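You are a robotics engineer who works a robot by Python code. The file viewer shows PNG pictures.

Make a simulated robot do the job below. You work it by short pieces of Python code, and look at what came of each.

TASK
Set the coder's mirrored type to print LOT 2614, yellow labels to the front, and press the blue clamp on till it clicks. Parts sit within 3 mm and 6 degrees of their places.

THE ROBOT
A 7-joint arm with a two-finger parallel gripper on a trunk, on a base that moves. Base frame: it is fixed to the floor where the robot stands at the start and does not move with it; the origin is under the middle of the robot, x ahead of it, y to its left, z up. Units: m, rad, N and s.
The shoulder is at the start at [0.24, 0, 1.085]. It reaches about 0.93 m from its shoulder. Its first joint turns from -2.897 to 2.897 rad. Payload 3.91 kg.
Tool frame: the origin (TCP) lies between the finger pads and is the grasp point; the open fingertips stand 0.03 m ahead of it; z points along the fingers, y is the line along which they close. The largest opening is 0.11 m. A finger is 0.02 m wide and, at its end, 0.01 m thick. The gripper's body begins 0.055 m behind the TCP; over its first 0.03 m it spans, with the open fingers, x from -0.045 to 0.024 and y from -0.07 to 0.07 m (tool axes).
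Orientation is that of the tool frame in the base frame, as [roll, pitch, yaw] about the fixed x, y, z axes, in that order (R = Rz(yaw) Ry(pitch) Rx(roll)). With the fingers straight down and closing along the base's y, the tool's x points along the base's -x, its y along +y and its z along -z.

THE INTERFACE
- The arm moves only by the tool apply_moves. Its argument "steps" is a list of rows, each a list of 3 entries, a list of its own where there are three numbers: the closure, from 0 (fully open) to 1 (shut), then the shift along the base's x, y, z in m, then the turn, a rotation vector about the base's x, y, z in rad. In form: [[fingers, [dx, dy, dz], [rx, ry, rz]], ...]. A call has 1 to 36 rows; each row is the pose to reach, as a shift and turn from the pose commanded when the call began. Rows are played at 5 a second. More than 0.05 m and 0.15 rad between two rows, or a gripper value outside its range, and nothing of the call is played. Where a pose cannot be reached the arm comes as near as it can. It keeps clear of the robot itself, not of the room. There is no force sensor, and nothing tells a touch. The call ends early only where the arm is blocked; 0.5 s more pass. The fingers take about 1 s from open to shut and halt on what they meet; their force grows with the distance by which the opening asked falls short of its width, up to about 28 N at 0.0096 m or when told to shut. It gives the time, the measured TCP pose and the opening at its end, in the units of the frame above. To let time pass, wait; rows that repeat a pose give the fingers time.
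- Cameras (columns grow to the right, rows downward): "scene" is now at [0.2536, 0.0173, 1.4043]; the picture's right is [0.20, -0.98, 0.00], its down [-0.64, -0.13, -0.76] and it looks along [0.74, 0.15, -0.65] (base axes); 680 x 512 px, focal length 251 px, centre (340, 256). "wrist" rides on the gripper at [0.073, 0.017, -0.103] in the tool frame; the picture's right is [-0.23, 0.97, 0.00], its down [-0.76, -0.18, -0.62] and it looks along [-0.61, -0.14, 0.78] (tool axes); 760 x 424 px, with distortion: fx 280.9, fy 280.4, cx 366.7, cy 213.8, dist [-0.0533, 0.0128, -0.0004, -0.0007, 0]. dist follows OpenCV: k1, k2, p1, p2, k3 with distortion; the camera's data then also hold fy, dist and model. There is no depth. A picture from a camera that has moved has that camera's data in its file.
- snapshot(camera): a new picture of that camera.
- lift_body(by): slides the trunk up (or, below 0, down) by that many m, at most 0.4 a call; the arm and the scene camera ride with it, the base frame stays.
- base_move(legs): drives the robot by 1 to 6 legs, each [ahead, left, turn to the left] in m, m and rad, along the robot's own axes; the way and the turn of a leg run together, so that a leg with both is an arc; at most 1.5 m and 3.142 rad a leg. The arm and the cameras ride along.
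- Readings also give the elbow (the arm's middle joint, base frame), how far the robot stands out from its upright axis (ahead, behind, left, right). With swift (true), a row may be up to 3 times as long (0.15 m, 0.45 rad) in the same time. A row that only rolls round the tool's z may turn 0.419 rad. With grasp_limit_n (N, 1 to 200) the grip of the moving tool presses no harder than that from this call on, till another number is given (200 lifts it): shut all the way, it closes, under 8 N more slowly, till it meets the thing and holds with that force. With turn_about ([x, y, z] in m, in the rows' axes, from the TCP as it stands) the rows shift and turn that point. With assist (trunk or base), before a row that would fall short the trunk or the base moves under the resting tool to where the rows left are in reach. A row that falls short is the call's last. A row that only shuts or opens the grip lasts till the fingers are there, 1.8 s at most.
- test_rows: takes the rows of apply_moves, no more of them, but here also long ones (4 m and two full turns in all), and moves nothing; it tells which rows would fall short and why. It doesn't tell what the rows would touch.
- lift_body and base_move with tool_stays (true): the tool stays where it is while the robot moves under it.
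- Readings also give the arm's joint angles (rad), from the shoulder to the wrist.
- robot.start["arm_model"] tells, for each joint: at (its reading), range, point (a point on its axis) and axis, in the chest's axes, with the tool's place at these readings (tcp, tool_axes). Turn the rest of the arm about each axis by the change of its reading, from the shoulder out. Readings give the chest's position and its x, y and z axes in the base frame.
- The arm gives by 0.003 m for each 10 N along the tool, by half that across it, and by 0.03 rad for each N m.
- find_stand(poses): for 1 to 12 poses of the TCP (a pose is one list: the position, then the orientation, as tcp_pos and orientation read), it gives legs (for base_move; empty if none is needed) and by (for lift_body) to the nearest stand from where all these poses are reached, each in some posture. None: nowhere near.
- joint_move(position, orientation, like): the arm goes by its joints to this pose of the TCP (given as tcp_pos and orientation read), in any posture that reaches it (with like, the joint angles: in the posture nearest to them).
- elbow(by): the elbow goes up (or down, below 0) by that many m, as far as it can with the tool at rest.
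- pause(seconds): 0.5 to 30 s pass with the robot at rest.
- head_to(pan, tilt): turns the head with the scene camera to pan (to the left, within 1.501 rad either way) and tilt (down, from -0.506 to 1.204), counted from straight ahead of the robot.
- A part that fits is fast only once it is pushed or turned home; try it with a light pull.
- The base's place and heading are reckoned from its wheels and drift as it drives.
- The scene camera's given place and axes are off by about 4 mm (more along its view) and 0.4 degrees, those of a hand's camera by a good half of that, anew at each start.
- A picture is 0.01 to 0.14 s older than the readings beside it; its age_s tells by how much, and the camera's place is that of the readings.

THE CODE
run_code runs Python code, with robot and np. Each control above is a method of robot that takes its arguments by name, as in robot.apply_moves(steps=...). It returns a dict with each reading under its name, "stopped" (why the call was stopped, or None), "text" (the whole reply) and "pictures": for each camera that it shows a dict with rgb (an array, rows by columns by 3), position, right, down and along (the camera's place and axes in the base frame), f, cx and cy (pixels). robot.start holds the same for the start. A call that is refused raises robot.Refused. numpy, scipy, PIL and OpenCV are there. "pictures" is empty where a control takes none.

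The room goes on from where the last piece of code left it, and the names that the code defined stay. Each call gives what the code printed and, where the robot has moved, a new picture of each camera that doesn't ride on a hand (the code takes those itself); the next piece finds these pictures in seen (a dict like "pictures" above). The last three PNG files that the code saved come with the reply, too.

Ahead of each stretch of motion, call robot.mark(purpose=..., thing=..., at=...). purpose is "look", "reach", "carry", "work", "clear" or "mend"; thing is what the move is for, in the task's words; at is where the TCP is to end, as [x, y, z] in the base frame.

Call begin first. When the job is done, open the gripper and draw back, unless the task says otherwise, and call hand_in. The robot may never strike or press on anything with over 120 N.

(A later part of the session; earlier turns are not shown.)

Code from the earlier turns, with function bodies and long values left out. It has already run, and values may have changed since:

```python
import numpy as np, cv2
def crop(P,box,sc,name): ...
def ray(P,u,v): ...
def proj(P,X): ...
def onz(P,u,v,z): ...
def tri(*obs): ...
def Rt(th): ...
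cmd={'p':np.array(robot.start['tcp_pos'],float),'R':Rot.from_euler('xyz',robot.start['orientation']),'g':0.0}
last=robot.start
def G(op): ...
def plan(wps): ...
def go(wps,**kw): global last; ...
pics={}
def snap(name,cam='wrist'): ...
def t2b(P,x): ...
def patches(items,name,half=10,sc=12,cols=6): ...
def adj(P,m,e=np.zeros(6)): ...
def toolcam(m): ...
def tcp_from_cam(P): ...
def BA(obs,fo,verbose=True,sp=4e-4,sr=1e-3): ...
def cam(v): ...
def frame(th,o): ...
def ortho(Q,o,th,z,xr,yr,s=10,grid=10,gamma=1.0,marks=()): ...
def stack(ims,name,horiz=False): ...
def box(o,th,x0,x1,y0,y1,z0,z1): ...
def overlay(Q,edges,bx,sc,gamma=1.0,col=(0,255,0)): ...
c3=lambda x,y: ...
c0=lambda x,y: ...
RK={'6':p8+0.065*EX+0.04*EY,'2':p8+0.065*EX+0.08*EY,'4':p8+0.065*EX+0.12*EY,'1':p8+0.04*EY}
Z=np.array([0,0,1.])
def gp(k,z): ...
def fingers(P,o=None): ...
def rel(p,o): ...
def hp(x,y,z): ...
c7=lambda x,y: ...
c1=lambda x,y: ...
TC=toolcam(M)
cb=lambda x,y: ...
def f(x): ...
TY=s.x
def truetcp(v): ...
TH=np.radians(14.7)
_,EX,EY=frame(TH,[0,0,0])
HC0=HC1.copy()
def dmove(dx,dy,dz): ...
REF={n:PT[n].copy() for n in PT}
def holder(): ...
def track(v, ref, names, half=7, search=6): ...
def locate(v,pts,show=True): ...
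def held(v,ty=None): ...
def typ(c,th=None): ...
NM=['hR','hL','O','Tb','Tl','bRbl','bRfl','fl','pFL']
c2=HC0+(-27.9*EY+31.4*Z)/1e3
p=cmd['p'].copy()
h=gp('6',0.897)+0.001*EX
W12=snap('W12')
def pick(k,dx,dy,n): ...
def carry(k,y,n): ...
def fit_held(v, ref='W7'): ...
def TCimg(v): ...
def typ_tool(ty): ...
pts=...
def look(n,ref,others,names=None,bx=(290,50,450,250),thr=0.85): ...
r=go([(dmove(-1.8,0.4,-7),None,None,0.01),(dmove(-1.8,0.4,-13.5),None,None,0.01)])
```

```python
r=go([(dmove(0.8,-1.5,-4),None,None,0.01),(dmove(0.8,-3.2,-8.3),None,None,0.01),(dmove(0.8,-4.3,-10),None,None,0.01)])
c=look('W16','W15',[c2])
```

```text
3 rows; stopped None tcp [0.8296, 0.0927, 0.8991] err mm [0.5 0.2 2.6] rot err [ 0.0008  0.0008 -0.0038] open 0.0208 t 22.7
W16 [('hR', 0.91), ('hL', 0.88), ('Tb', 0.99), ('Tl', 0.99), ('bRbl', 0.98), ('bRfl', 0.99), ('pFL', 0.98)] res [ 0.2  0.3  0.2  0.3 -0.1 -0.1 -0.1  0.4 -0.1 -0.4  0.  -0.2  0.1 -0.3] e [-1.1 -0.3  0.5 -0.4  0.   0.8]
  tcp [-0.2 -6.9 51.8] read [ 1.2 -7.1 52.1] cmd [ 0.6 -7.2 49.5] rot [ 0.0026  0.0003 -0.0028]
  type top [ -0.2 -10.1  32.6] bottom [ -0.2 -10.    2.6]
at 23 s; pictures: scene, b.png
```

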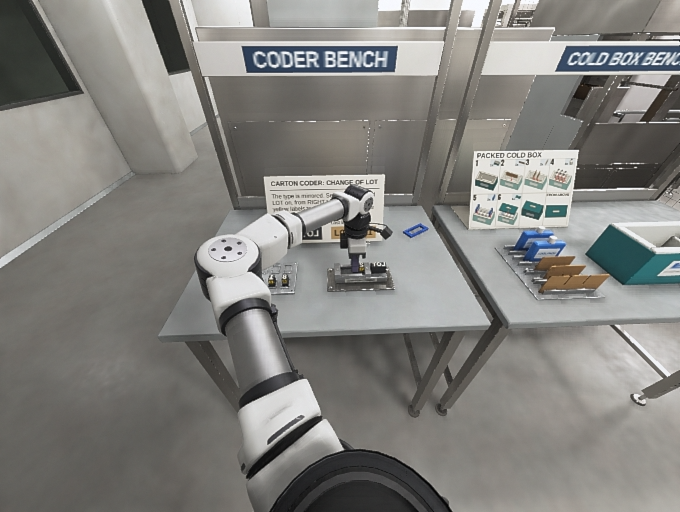

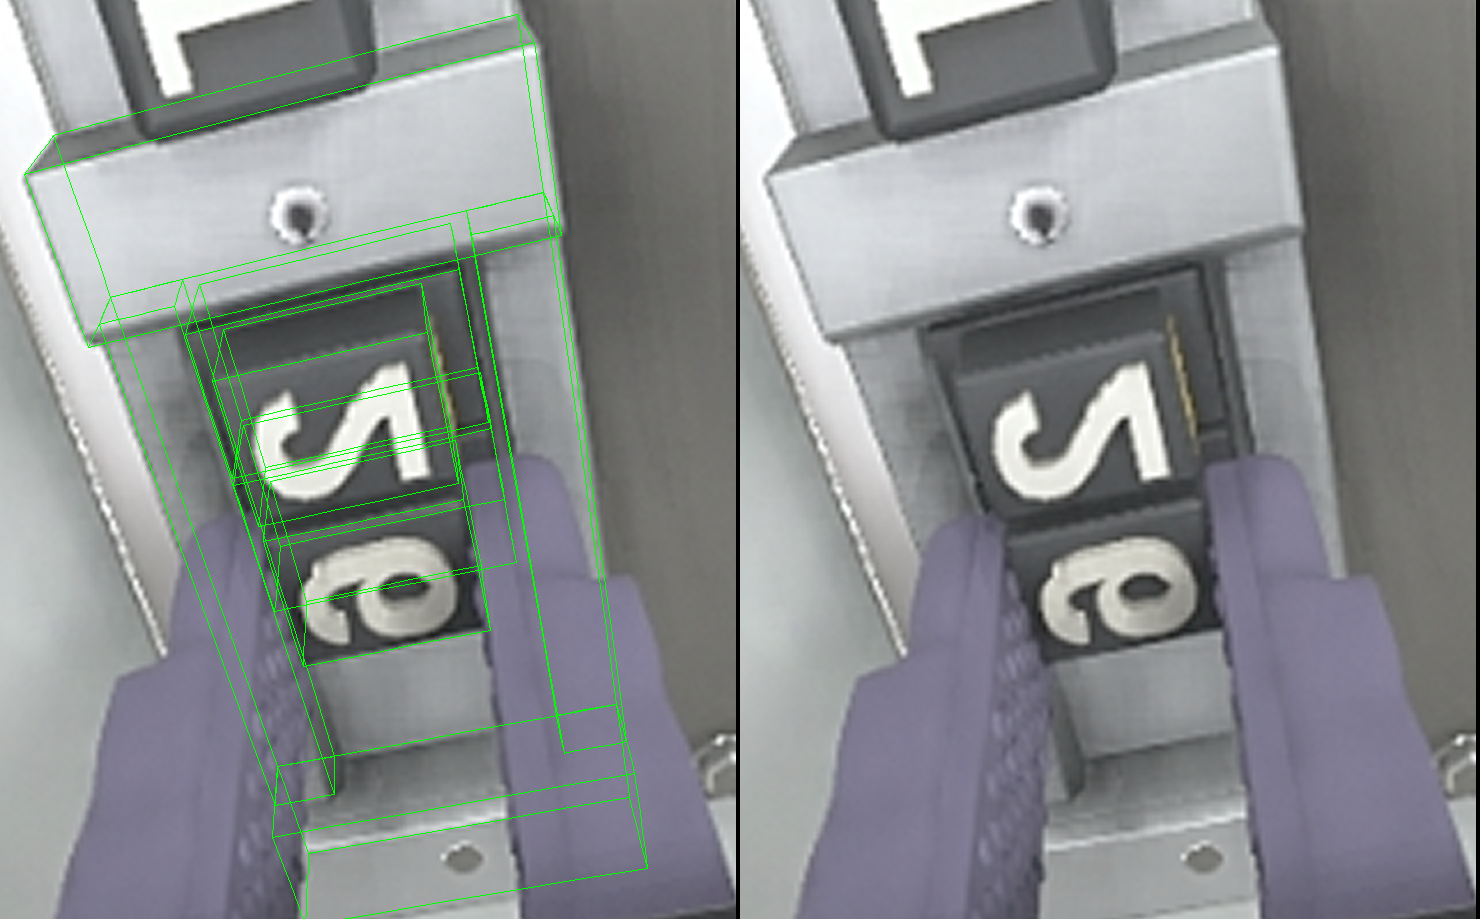

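```python
def release(k,n,ref,others,dz=-0.5,dy=0,names=None,bx=(290,50,450,250)):
    robot.mark(purpose='clear',thing='type '+k,at=dmove(0,0,25).tolist())
    go([(dmove(0,dy,dz),None,G(0.034),0.01),(None,None,None,0.01)])
    snap(n);pts=track(n,ref,names or NM);locate(n,[p for p in pts if p[3]>0.85])
    stack([overlay(cam(n),holder()+sum([typ(o) for o in others],[]),bx,4.6,0.7),overlay(cam(n),[],bx,4.6,0.7)],'b.png',True)
def fetch(k,n):
    robot.mark(purpose='reach',thing='type '+k,at=gp(k,0.8765).tolist())
    p=cmd['p'].copy();h=gp(k,0.897)+0.0017*EX+0.0005*EY
    go([(p+0.018*Z,None,None,0.02),(p+0.032*Z+0.02*EY,None,G(0.036),0.04),(h+0.025*Z-0.03*EY,None,None,0.048),(h+0.012*Z-0.005*EY,None,None,0.04),(h,None,None,0.02)])
    P=snap(n);print(rel(tcp_from_cam(P)[0],RK[k]),rel(P['tcp'],RK[k]),rel(cmd['p'],RK[k]))
    ortho(cam(n),RK[k],TH,RK[k][2]+0.0005,(-25,25),(-60,55),s=12,gamma=0.6,marks=[(-10.5,10.5,y-8,y+8) for y in(-40,0,40)]).save('a.png')
c6=HC0+(-10.1*EY+31.4*Z)/1e3
release('6','W17','W16',[c2,c6])
fetch('1','W18')
```

```text
2 rows; stopped None tcp [0.83, 0.0922, 0.8964] err mm [ 0.9 -0.3  0.4] rot err [ 0.0008  0.0008 -0.0038] open 0.0336 t 23.7
W17 [('hR', 0.94), ('hL', 0.9), ('Tb', 1.0), ('Tl', 1.0), ('bRbl', 0.99), ('bRfl', 0.99), ('fl', 0.95)] res [-0.1  0.  -0.1 -0.   0.1 -0.1  0.1  0.1  0.1 -0.2 -0.  -0.1 -0.1  0.1] e [-0.6 -1.1 -0.8 -0.  -0.1 -0.5]
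  tcp [-0.  -8.3 50.3] read [ 1.4 -7.7 49.4] cmd [ 0.6 -7.2 49. ] rot [ 0.0017  0.0001 -0.004 ]
9 rows; stopped None tcp [0.7388, 0.3391, 0.8964] err mm [-4.2 -0.2 -0.6] rot err [-0.0011  0.0003 -0.0038] open 0.0361 t 26.0
[-2.7  5.3 38.3] [-2.4  4.4 38.5] [ 1.7  3.5 39.1]
at 26 s; pictures: scene, b.png, a.png
```

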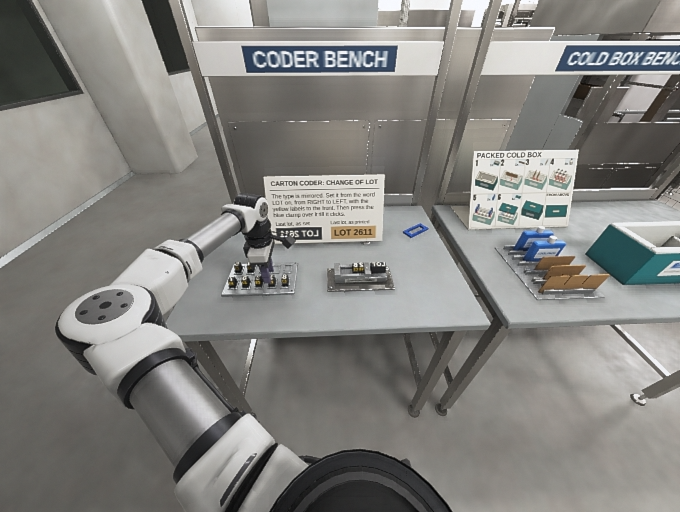

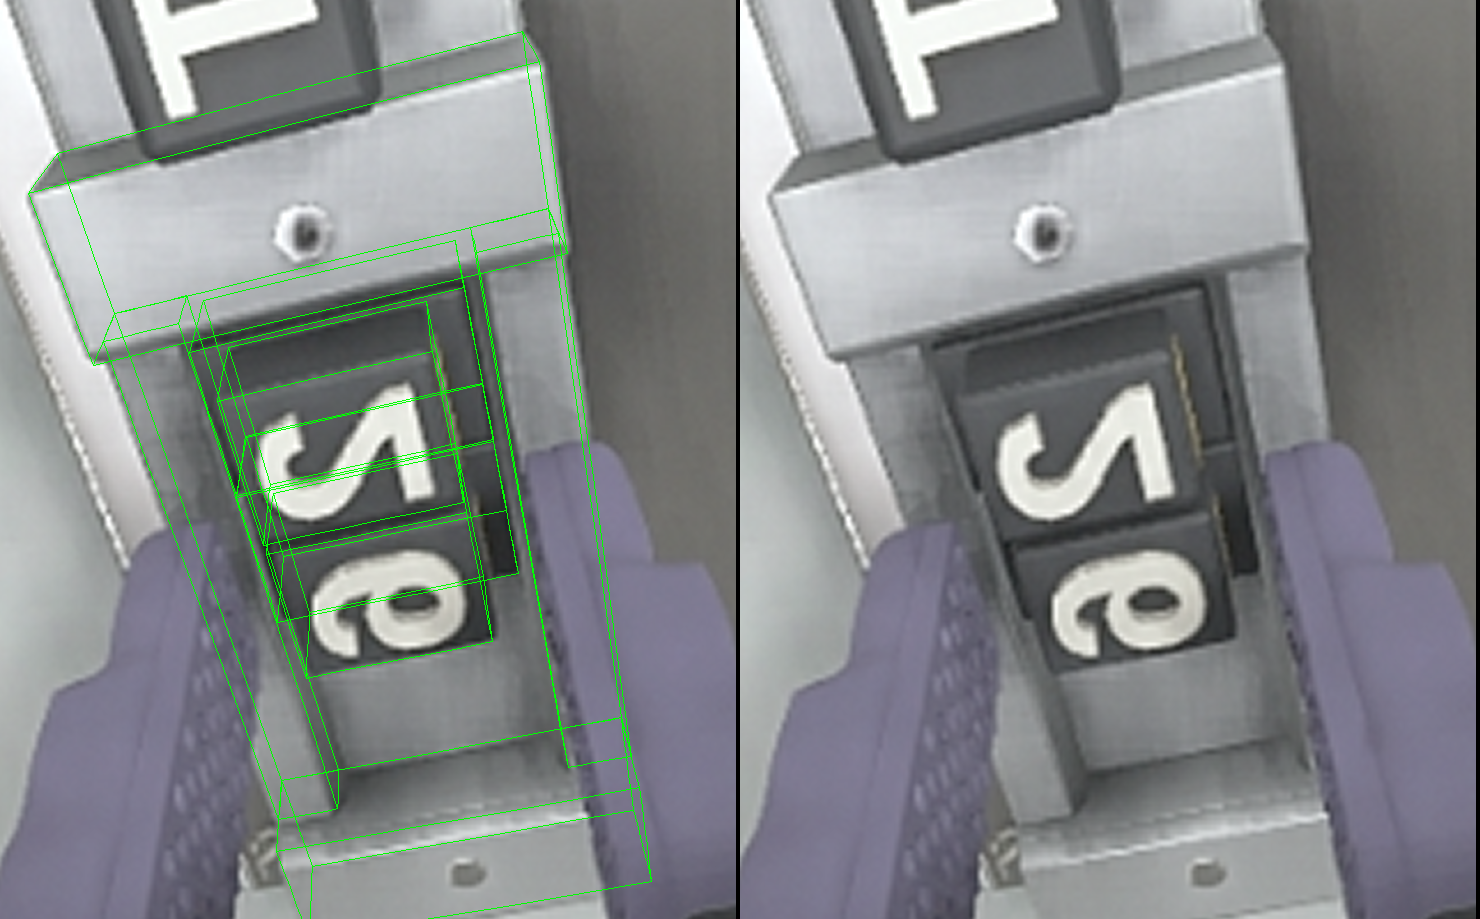

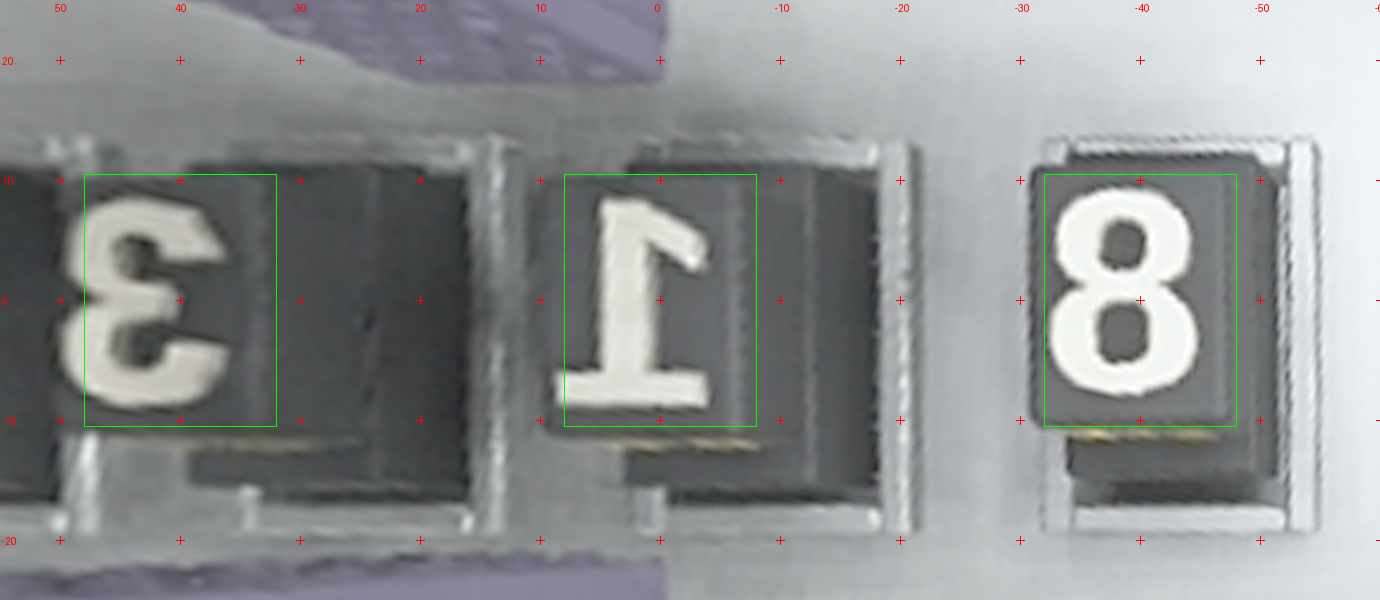

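```python
print(last['elbow'],last['joint angles'])
def carry(k,y,n,zh=0.920):
    p=cmd['p'].copy();tgt=hp(0.8,y,0.936)
    robot.mark(purpose='carry',thing='type '+k,at=hp(0,y,0.8975).tolist())
    r=go([(p+0.015*Z,None,None,0.02),(p+0.048*Z,None,None,0.04),(p+0.064*Z-0.03*EY,None,None,0.045),(tgt+0.03*EY+0.004*Z,None,None,0.048),(tgt+0.008*EY,None,None,0.04),(hp(0.8,y,zh),None,None,0.012)])
    return snap(n)
r=pick('1',1.3,-0.1,'W19')
if 0.018<r['opening']<0.024:
    carry('1',7.7+3.2+4.5,'W20',0.910)
    print(last['elbow'])
    pts=track('W20','W14',NM);locate('W20',[p for p in pts if p[3]>0.85]);c=held('W20');fit_held('W20')
    overlay(cam('W20'),holder()+typ(c)+typ(c2)+typ(c6),(290,30,450,250),6,0.7).save('b.png')
```

```text
[0.3748, 0.3335, 1.1269] [-1.272, 1.705, 1.693, 1.363, 1.414, 1.48, 1.243]
3 rows; stopped None tcp [0.7433, 0.3399, 0.8749] err mm [-1.   0.4 -1.6] rot err [-0.0014  0.0013 -0.0038] open 0.0213 t 27.2
11 rows; stopped None tcp [0.8217, 0.1128, 0.9126] err mm [-1.8 -1.6  2.6] rot err [-0.0014  0.0013 -0.0038] open 0.0213 t 29.8
[0.4873, 0.2555, 1.1425]
W20 [('bRbl', 0.96), ('bRfl', 0.98), ('pFL', 0.96)] res [ 0.2  0.2 -0.2 -0.1  0.1 -0. ] e [-0.9  1.3 -0.4  0.1  0.1  0.5]
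  tcp [-1.7 15.7 66. ] read [-1.4 14.4 65.6] cmd [ 0.8 15.4 63. ] rot [ 0.0017  0.0019 -0.0023]
  type top [-1.7 12.6 46.8] bottom [-1.7 12.6 16.8]
at 30 s; pictures: scene, a.png, b.png
```

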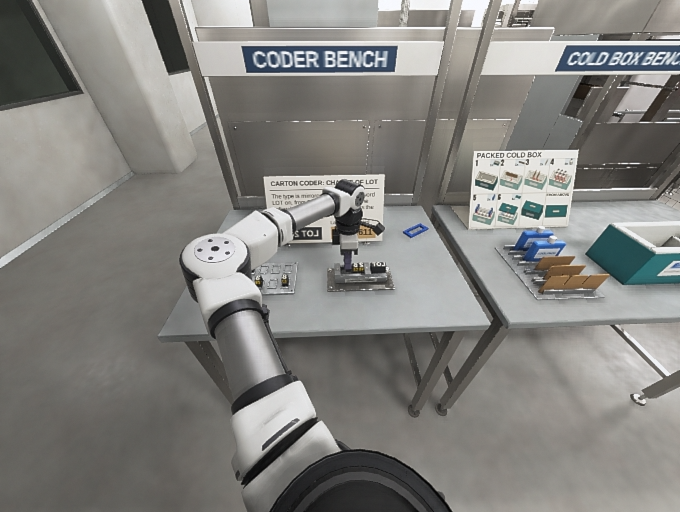

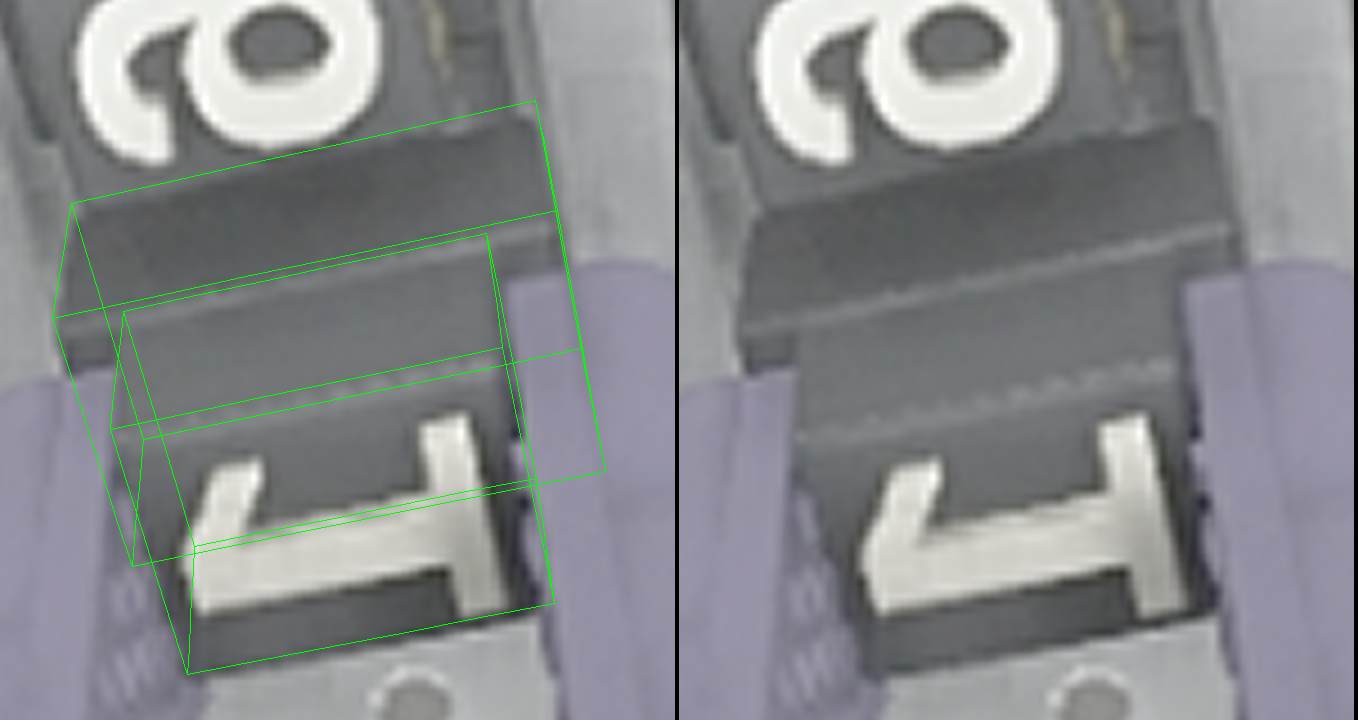

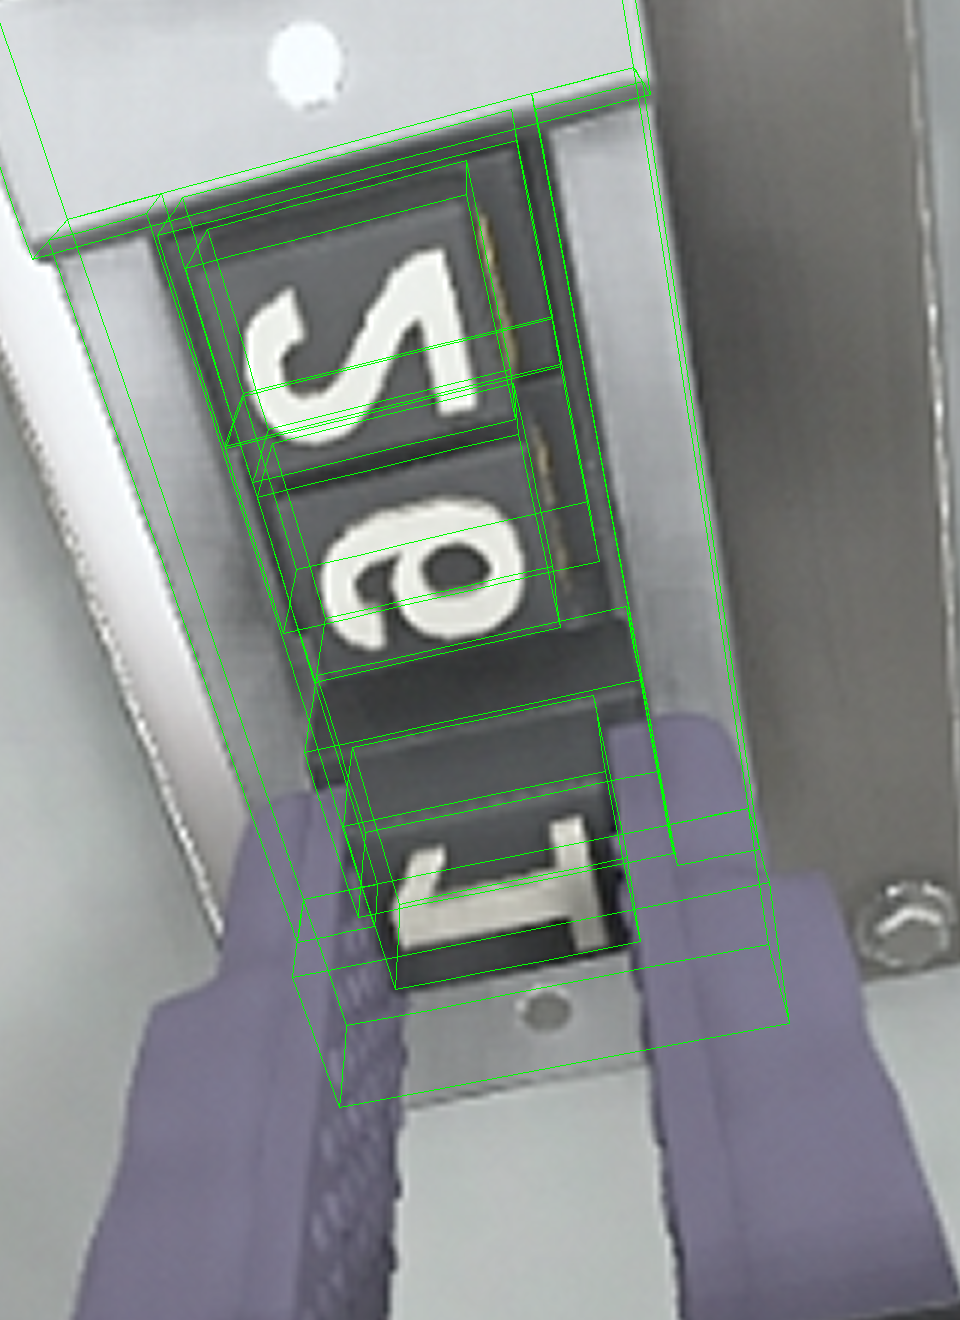

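```python
Q=cam('W17');zt=HC0[2]+0.0322
REF['s6']=onz(Q,290+(1157-740)/4.6,50+604/4.6,zt);REF['s2']=onz(Q,290+(1140-740)/4.6,50+400/4.6,zt);REF['s2b']=onz(Q,290+(1045-740)/4.6,50+475/4.6,zt)
NM2=['hR','hL','bRbl','bRfl','pFL','s6','s2','s2b','Tb','Tl']
pts=[p for p in track('W20','W17',NM2) if p[3]>0.85 and p[0] not in('hR','hL')]+[('hR',341,40.7),('hL',381.2,198.3)]
locate('W20',pts);TY0=TY.copy();TY[0]=0.0029;TY[2]=0.0184;c=held('W20')
r=go([(dmove(1.0,-1.0,-4.5),None,None,0.01)])
c=look('W21','W20',[c2,c6],NM2,(290,30,450,230))
```

```text
W20 [('bRbl', 0.94), ('bRfl', 0.96), ('s6', 0.96), ('s2', 0.99), ('s2b', 0.97), ('hR', ''), ('hL', '')] res [ 0.3  1.6  0.3  0.6  0.1  0.1 -0.1 -0.5  0.  -0.  -0.1 -0.5 -0.4 -0.2] e [-0.6  1.2 -0.5  0.2  0.1 -0.3]
  tcp [-1.4 15.6 65.8] read [-1.4 14.4 65.6] cmd [ 0.8 15.4 63. ] rot [ 0.0018  0.0019 -0.0032]
  type top [-1.5 12.7 47.4] bottom [-1.5 12.8 17.4]
1 rows; stopped None tcp [0.8248, 0.1136, 0.9067] err mm [ 0.  -0.   1.2] rot err [-0.0014  0.0013 -0.0038] open 0.0213 t 30.3
W21 [('hR', 0.94), ('bRbl', 0.99), ('bRfl', 0.99), ('pFL', 0.96), ('s6', 0.99), ('s2', 0.99), ('s2b', 0.99)] res [ 0.1 -0.   0.1 -0.1  0.1 -0.1 -0.2 -0.  -0.1  0.   0.1  0.1 -0.1  0.1] e [-1.1 -0.5 -0.7 -0.2 -0.1 -0.6]
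  tcp [-0.1 13.7 59.5] read [ 1.8 14.3 59.7] cmd [ 1.8 14.4 58.5] rot [ 0.0018  0.0026 -0.0028]
  type top [-0.2 10.8 41.1] bottom [-0.2 10.9 11.1]
at 30 s; pictures: scene, b.png
```

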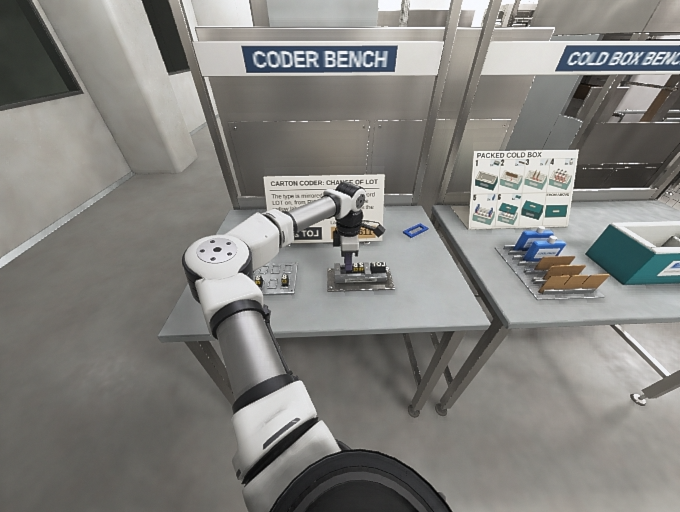

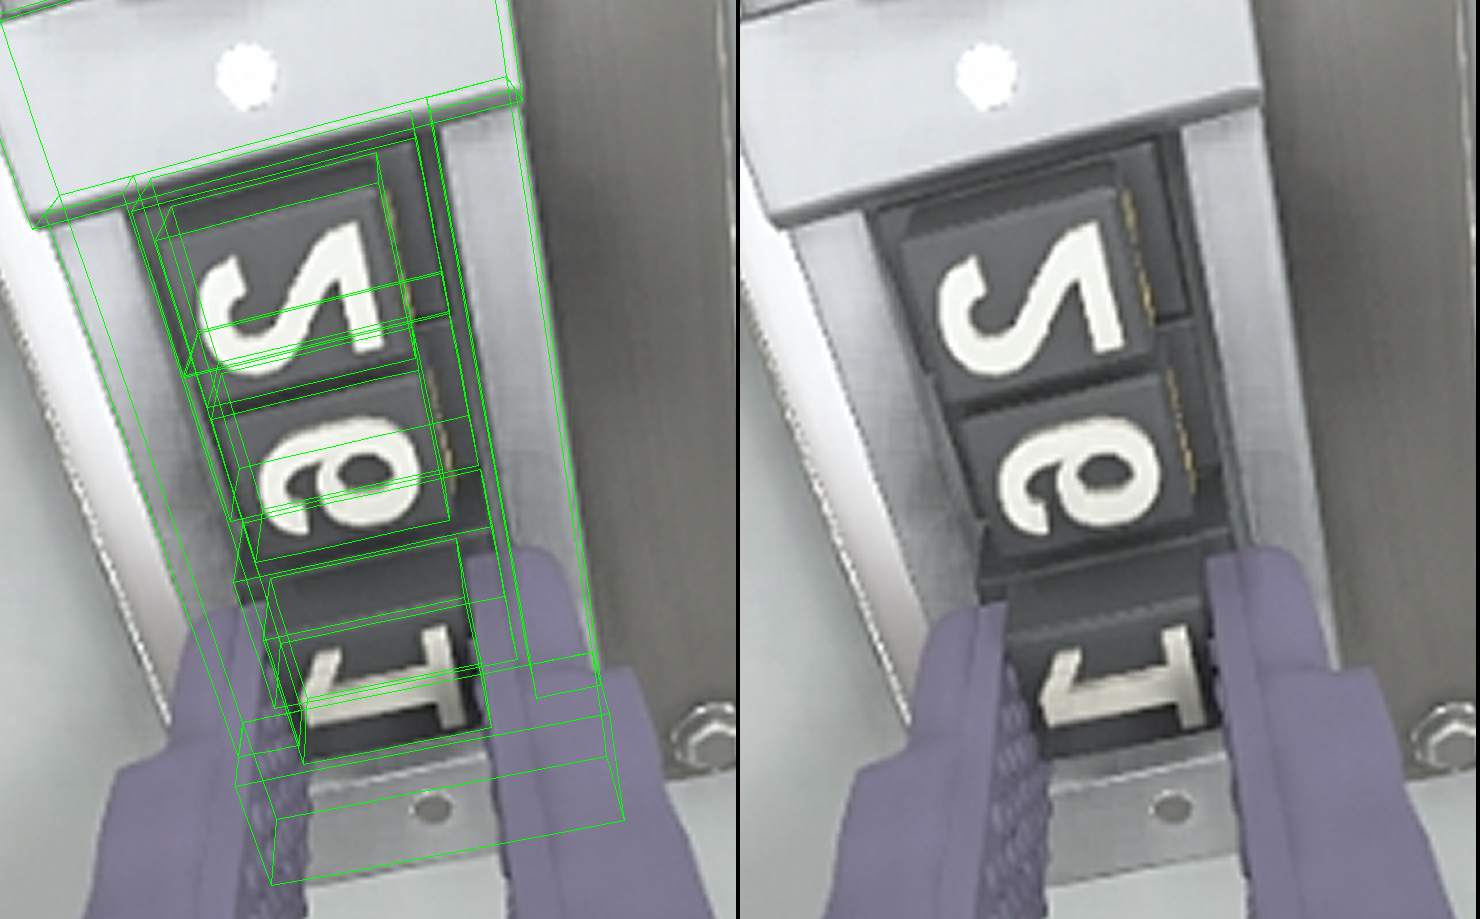

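```python
r=go([(dmove(0,-1.0,-4),None,None,0.01),(dmove(0,-2.8,-8.2),None,None,0.01),(dmove(0,-3.9,-10),None,None,0.01)])
c=look('W22','W21',[c2,c6],NM2,(290,30,450,230))
```

```text
3 rows; stopped None tcp [0.8249, 0.1092, 0.8968] err mm [-0.9 -0.7  1.3] rot err [ 0.0025  0.0023 -0.0018] open 0.0213 t 31.2
W22 [('hR', 0.94), ('hL', 0.89), ('bRbl', 0.99), ('bRfl', 0.99), ('pFL', 0.96), ('s6', 0.99), ('s2', 0.99), ('s2b', 0.99), ('Tl', 0.98)] res [-0.3 -0.  -0.1  0.   0.2 -0.2 -0.  -0.3 -0.   0.1  0.3  0.5 -0.2 -0.1  0.1 -0.   0.1  0.2] e [-1.   0.1  0.1 -0.   0.  -0.1]
  tcp [ 0.3 11.  49.7] read [ 0.8 10.1 49.8] cmd [ 1.8 10.5 48.5] rot [ 0.0004  0.0026 -0.0021]
  type top [ 0.3  8.1 31.3] bottom [0.2 8.2 1.3]
at 31 s; pictures: scene, b.png
```

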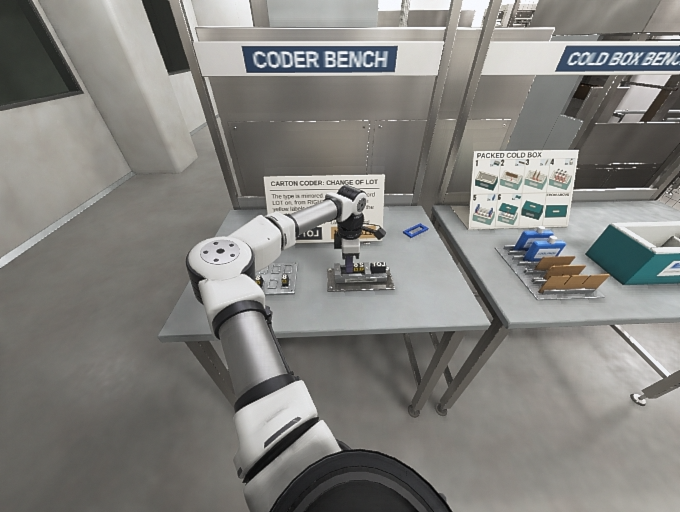

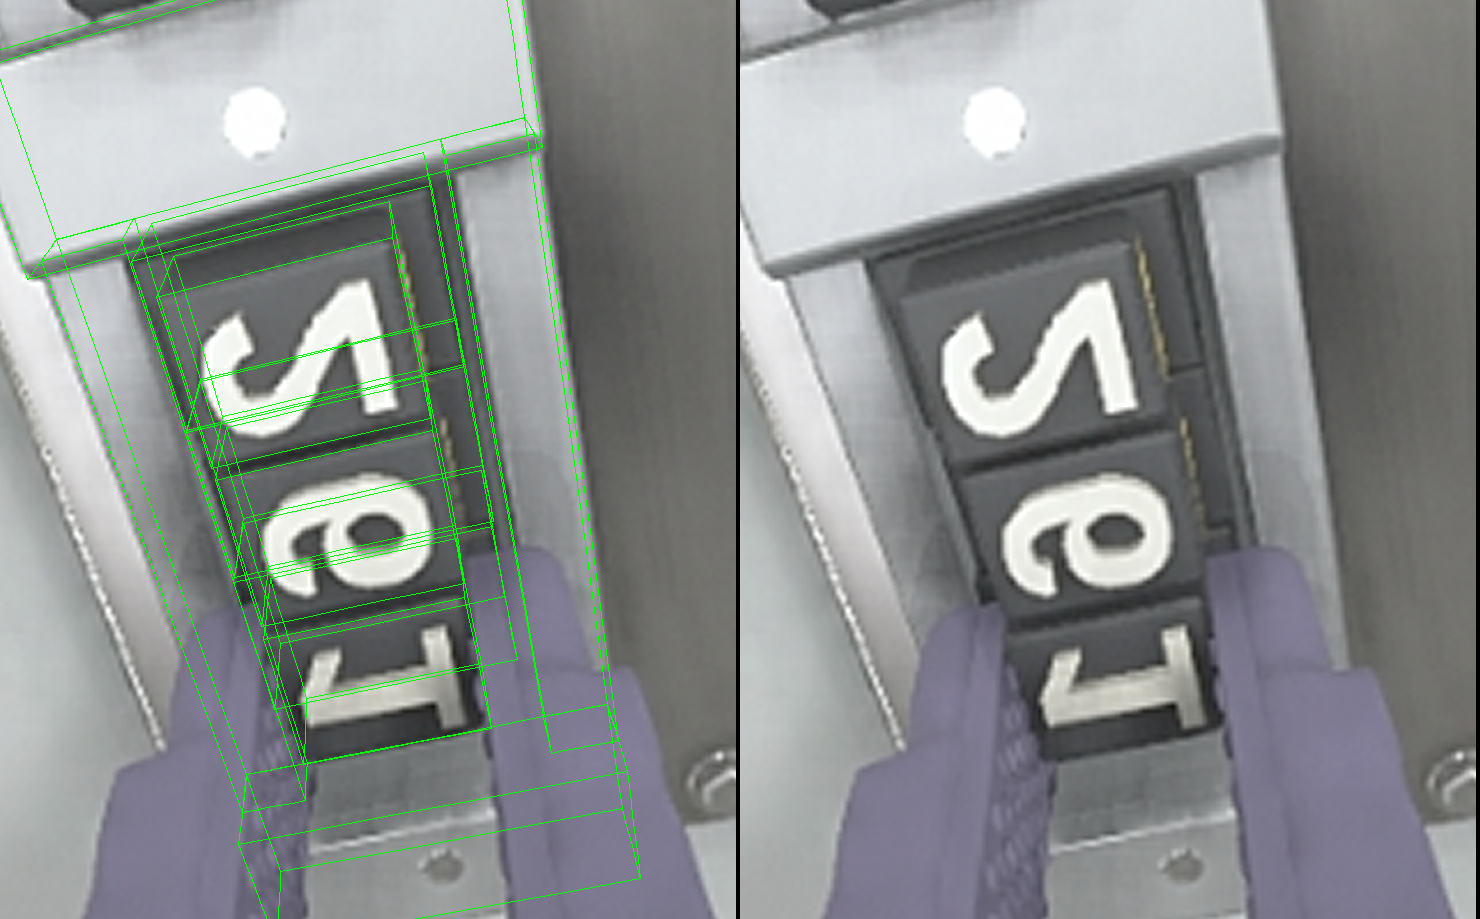

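```python
c1_=HC0+(7.7*EY+31.4*Z)/1e3
go([(dmove(0,-1.0,0),None,None,0.01)])
release('1','W23','W22',[c2,c6,c1_],dz=0,dy=0.5,names=NM2,bx=(290,30,450,230))
fetch('4','W24')
```

```text
1 rows; stopped None tcp [0.8251, 0.109, 0.8968] err mm [-0.9  0.1  1.3] rot err [ 0.0051  0.004  -0.0018] open 0.0213 t 31.6
2 rows; stopped None tcp [0.8255, 0.1099, 0.8964] err mm [-0.4  0.5  0.9] rot err [ 0.0004 -0.0015  0.0002] open 0.0341 t 32.6
W23 [('hR', 0.93), ('hL', 0.85), ('bRbl', 0.99), ('bRfl', 0.99), ('s6', 0.99), ('s2', 0.99), ('s2b', 0.99), ('Tl', 0.99)] res [ 0.   0.1 -0.2 -0.1  0.  -0.3  0.1 -0.3  0.2 -0.  -0.1  0.1  0.   0.1 -0.1  0.1] e [-1.  -0.5 -0.5 -0.4  0.1 -0.1]
  tcp [ 0.2  9.9 49.1] read [ 1.6 10.6 49.4] cmd [ 1.8 10.  48.5] rot [ 0.003  -0.0018 -0.0019]
10 rows; stopped None tcp [0.785, 0.434, 0.8954] err mm [-0.6  0.6 -1.6] rot err [-0.0006 -0.0018 -0.0018] open 0.036 t 35.0
[ 1.7  4.6 37.5] [ 1.3  4.2 37.5] [ 1.7  3.5 39.1]
at 35 s; pictures: scene, b.png, a.png
```

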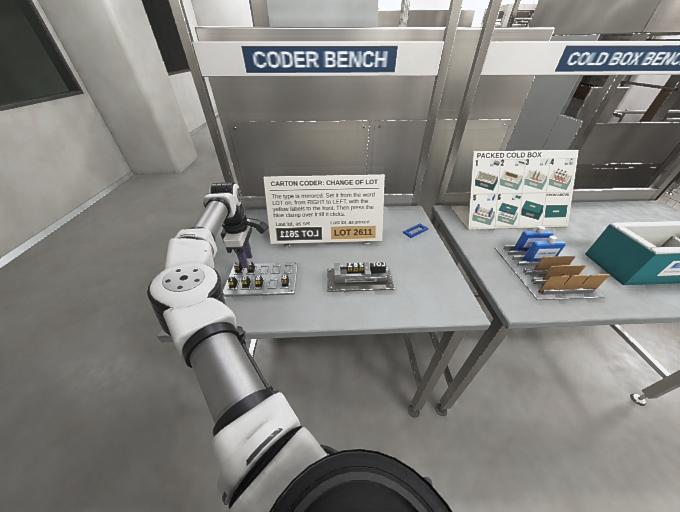

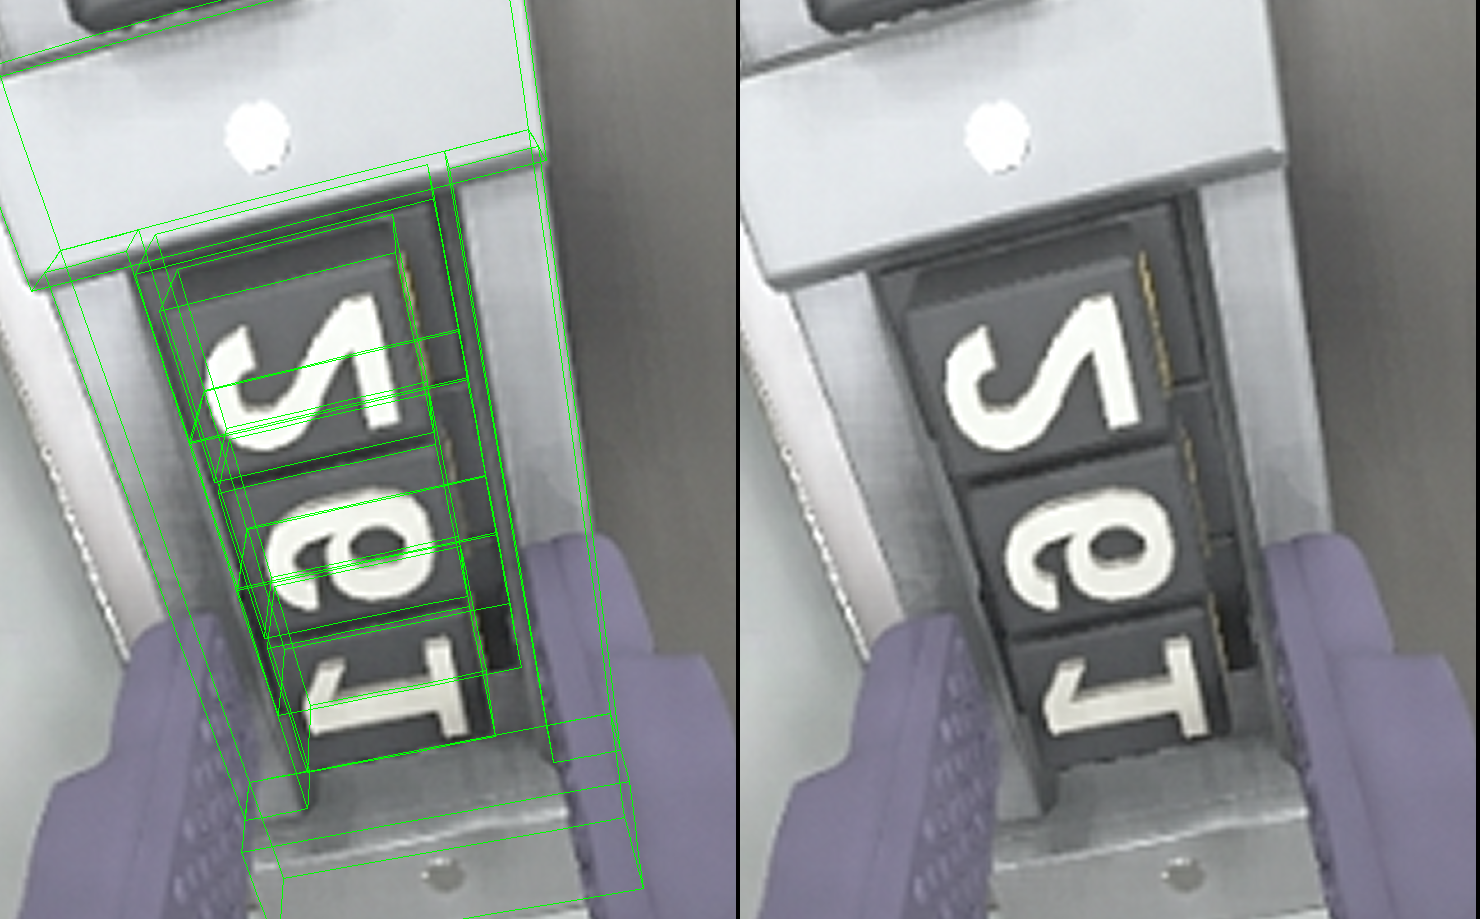

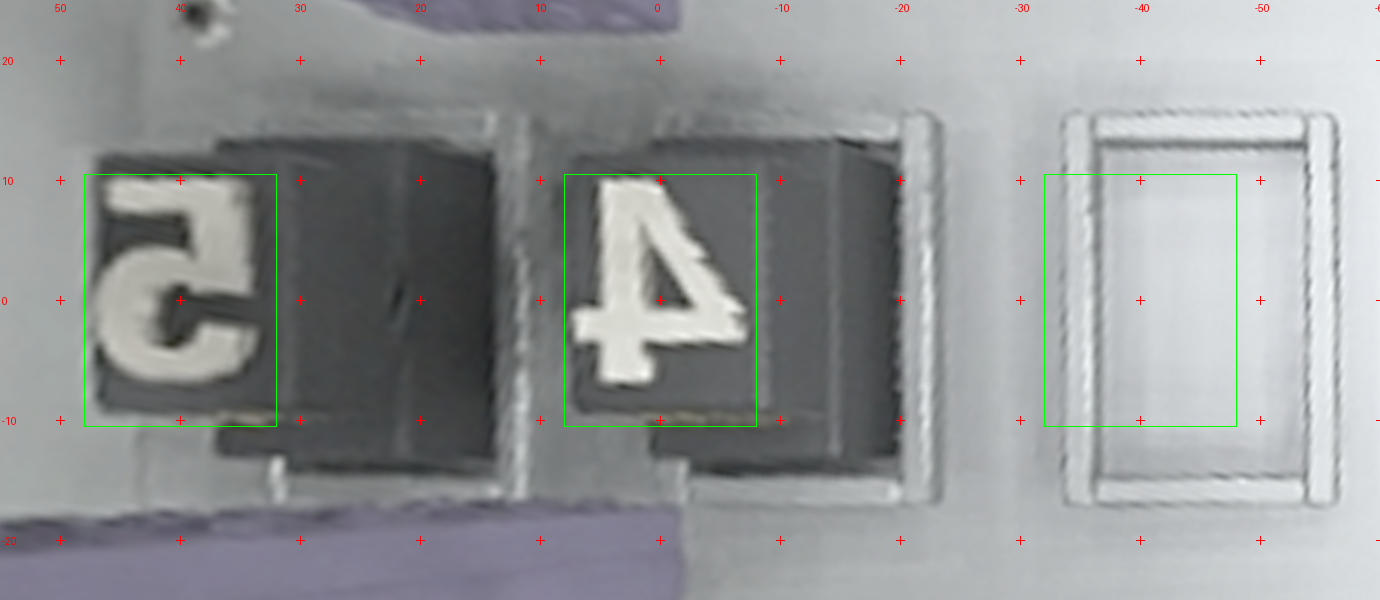

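```python
Q=cam('W23');REF['s1']=onz(Q,290+(1175-740)/4.6,30+690/4.6,zt);REF['s1b']=onz(Q,290+(1065-740)/4.6,30+705/4.6,zt)
REF['s6b']=onz(Q,290+(1040-740)/4.6,30+575/4.6,zt)
NM3=['bRbl','bRfl','pFL','s6','s6b','s2','s2b','s1','s1b']
r=pick('4',-0.3,-1.3,'W25')
if 0.018<r['opening']<0.024:
    carry('4',26.7+3.2+2.3,'W26',0.919)
    TY=TY0.copy()
    pts=track('W26','W23',NM3);print(pts);locate('W26',[p for p in pts if p[3]>0.85]);c=held('W26');fit_held('W26')
    overlay(cam('W26'),holder()+typ(c)+typ(c2)+typ(c6)+typ(c1_),(290,10,450,230),6,0.7).save('b.png')
```

```text
3 rows; stopped None tcp [0.7857, 0.4316, 0.876] err mm [ 0.1 -0.5 -0.5] rot err [ 0.0004 -0.0015  0.0002] open 0.0207 t 36.2
12 rows; stopped None tcp [0.8196, 0.1299, 0.9198] err mm [ 0.3 -0.7  0.8] rot err [ 0.0004 -0.0015  0.0002] open 0.0207 t 39.0
[('bRbl', np.float64(290.58665834067557), np.float64(37.173849364953895), 0.9496451616287231), ('pFL', np.float64(452.26781230379316), np.float64(164.1657899414167), 0.8398594856262207), ('s6', np.float64(362.9468224025344), np.float64(89.895057562295), 0.9784234166145325), ('s6b', np.float64(345.78984405565336), np.float64(95.57353770528562), 0.9833261370658875), ('s2', np.float64(357.09832142936733), np.float64(34.207058806427426), 0.9889102578163147), ('s2b', np.float64(336.2762897756744), np.float64(54.72345317265473), 0.9858459830284119), ('s1', np.float64(374.35149568387686), np.float64(122.40827868499369), 0.9713441133499146), ('s1b', np.float64(351.55780029499346), np.float64(126.22991622160646), 0.9811879992485046)]
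W26 [('bRbl', 0.95), ('s6', 0.98), ('s6b', 0.98), ('s2', 0.99), ('s2b', 0.99), ('s1', 0.97), ('s1b', 0.98)] res [ 0.3  1.4 -0.1 -0.  -0.1 -0.  -0.  -0.3  0.1 -0.3 -0.   0.2 -0.   0. ] e [-2.  -0.1 -0.2  0.4  0.2  0.1]
  tcp [ 0.  30.7 72.5] read [ 0.9 31.4 72.8] cmd [ 0.8 32.2 72. ] rot [ 0.0011 -0.0029 -0.0019]
  type top [ 0.1 27.5 53.4] bottom [ 0.2 27.5 23.4]
at 39 s; pictures: scene, a.png, b.png
```

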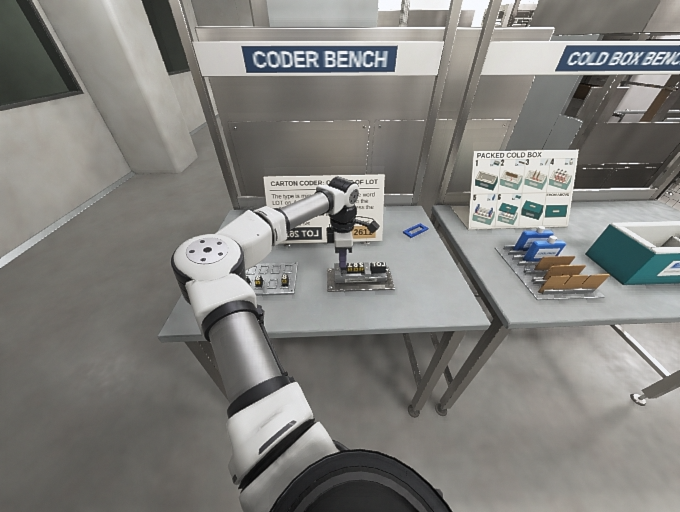

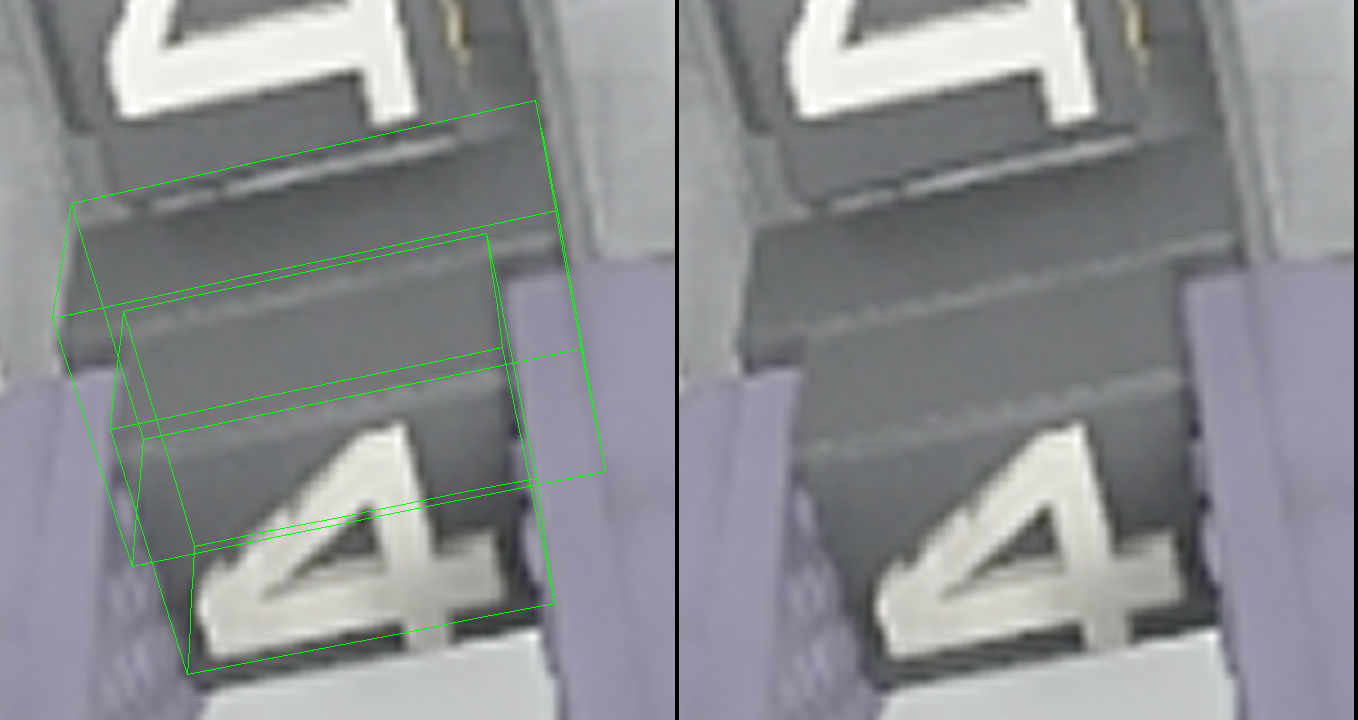

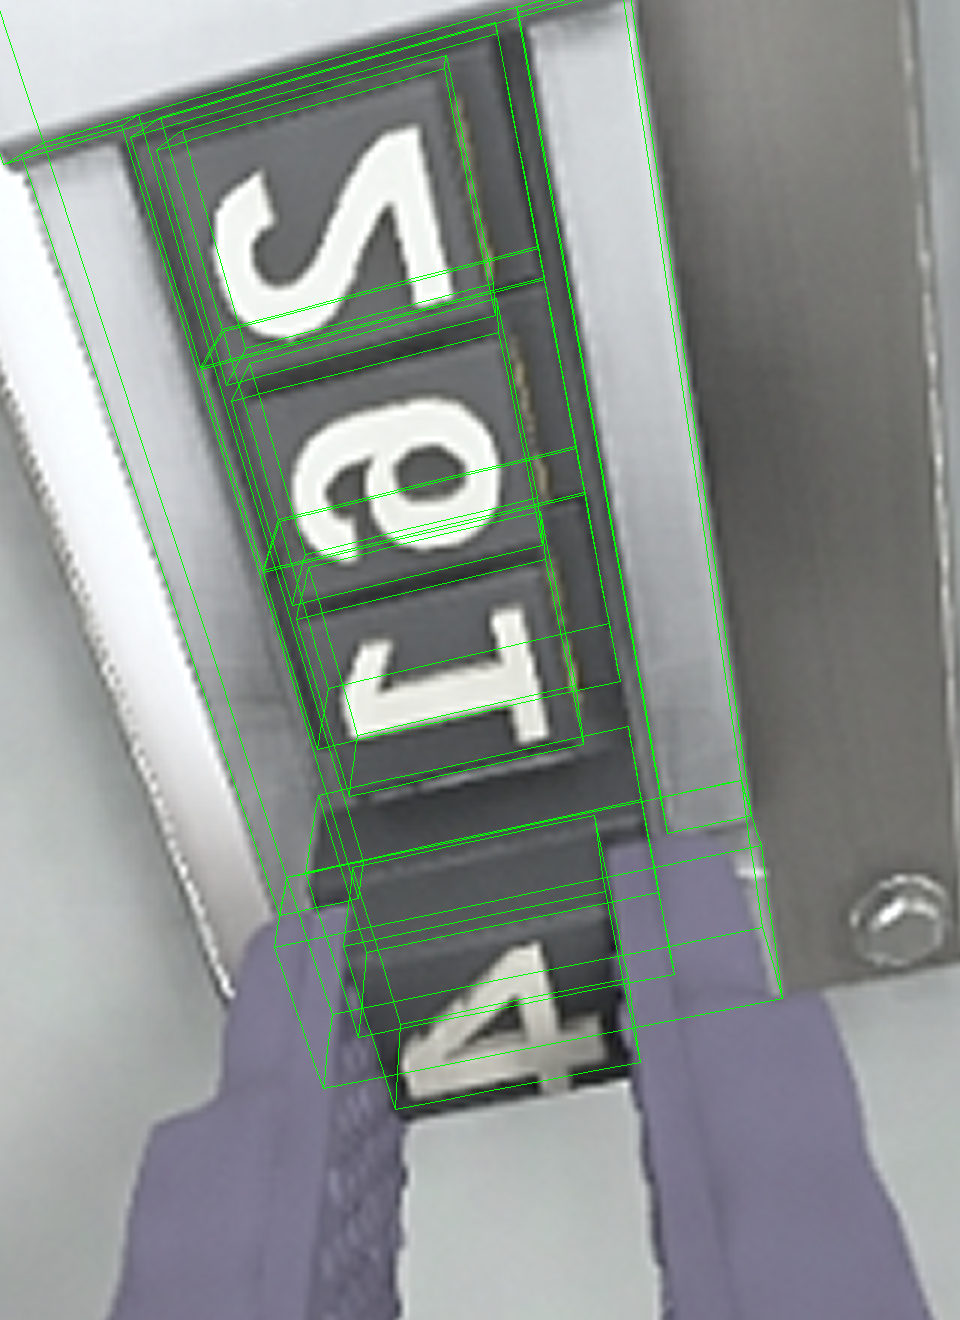

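```python
TY[0]=0.0020;TY[2]=0.0186
r=go([(dmove(0.4,-2.0,-5.5),None,None,0.01)])
NM3=['pFL','s6','s6b','s2','s2b','s1','s1b']
c=look('W27','W26',[c2,c6,c1_],NM3,(290,30,450,230))
```

```text
1 rows; stopped None tcp [0.8217, 0.1266, 0.9156] err mm [ 1.5 -2.2  2.1] rot err [ 0.0004 -0.0015 -0.0018] open 0.0207 t 39.7
W27 [('pFL', 0.98), ('s6', 0.99), ('s6b', 0.99), ('s2', 0.99), ('s2b', 0.99), ('s1', 0.98), ('s1b', 0.99)] res [-0.3 -0.1  0.   0.1 -0.   0.1  0.  -0.1  0.  -0.   0.2 -0.1 -0.1  0.1] e [-0.8 -0.2 -0.7 -0.1 -0.3 -0.3]
  tcp [ 1.3 28.9 66.6] read [ 2.1 27.7 68.6] cmd [ 1.2 30.2 66.5] rot [ 0.0015  0.0001 -0.0035]
  type top [ 1.3 26.9 47.9] bottom [ 1.3 27.  17.9]
at 40 s; pictures: scene, b.png
```

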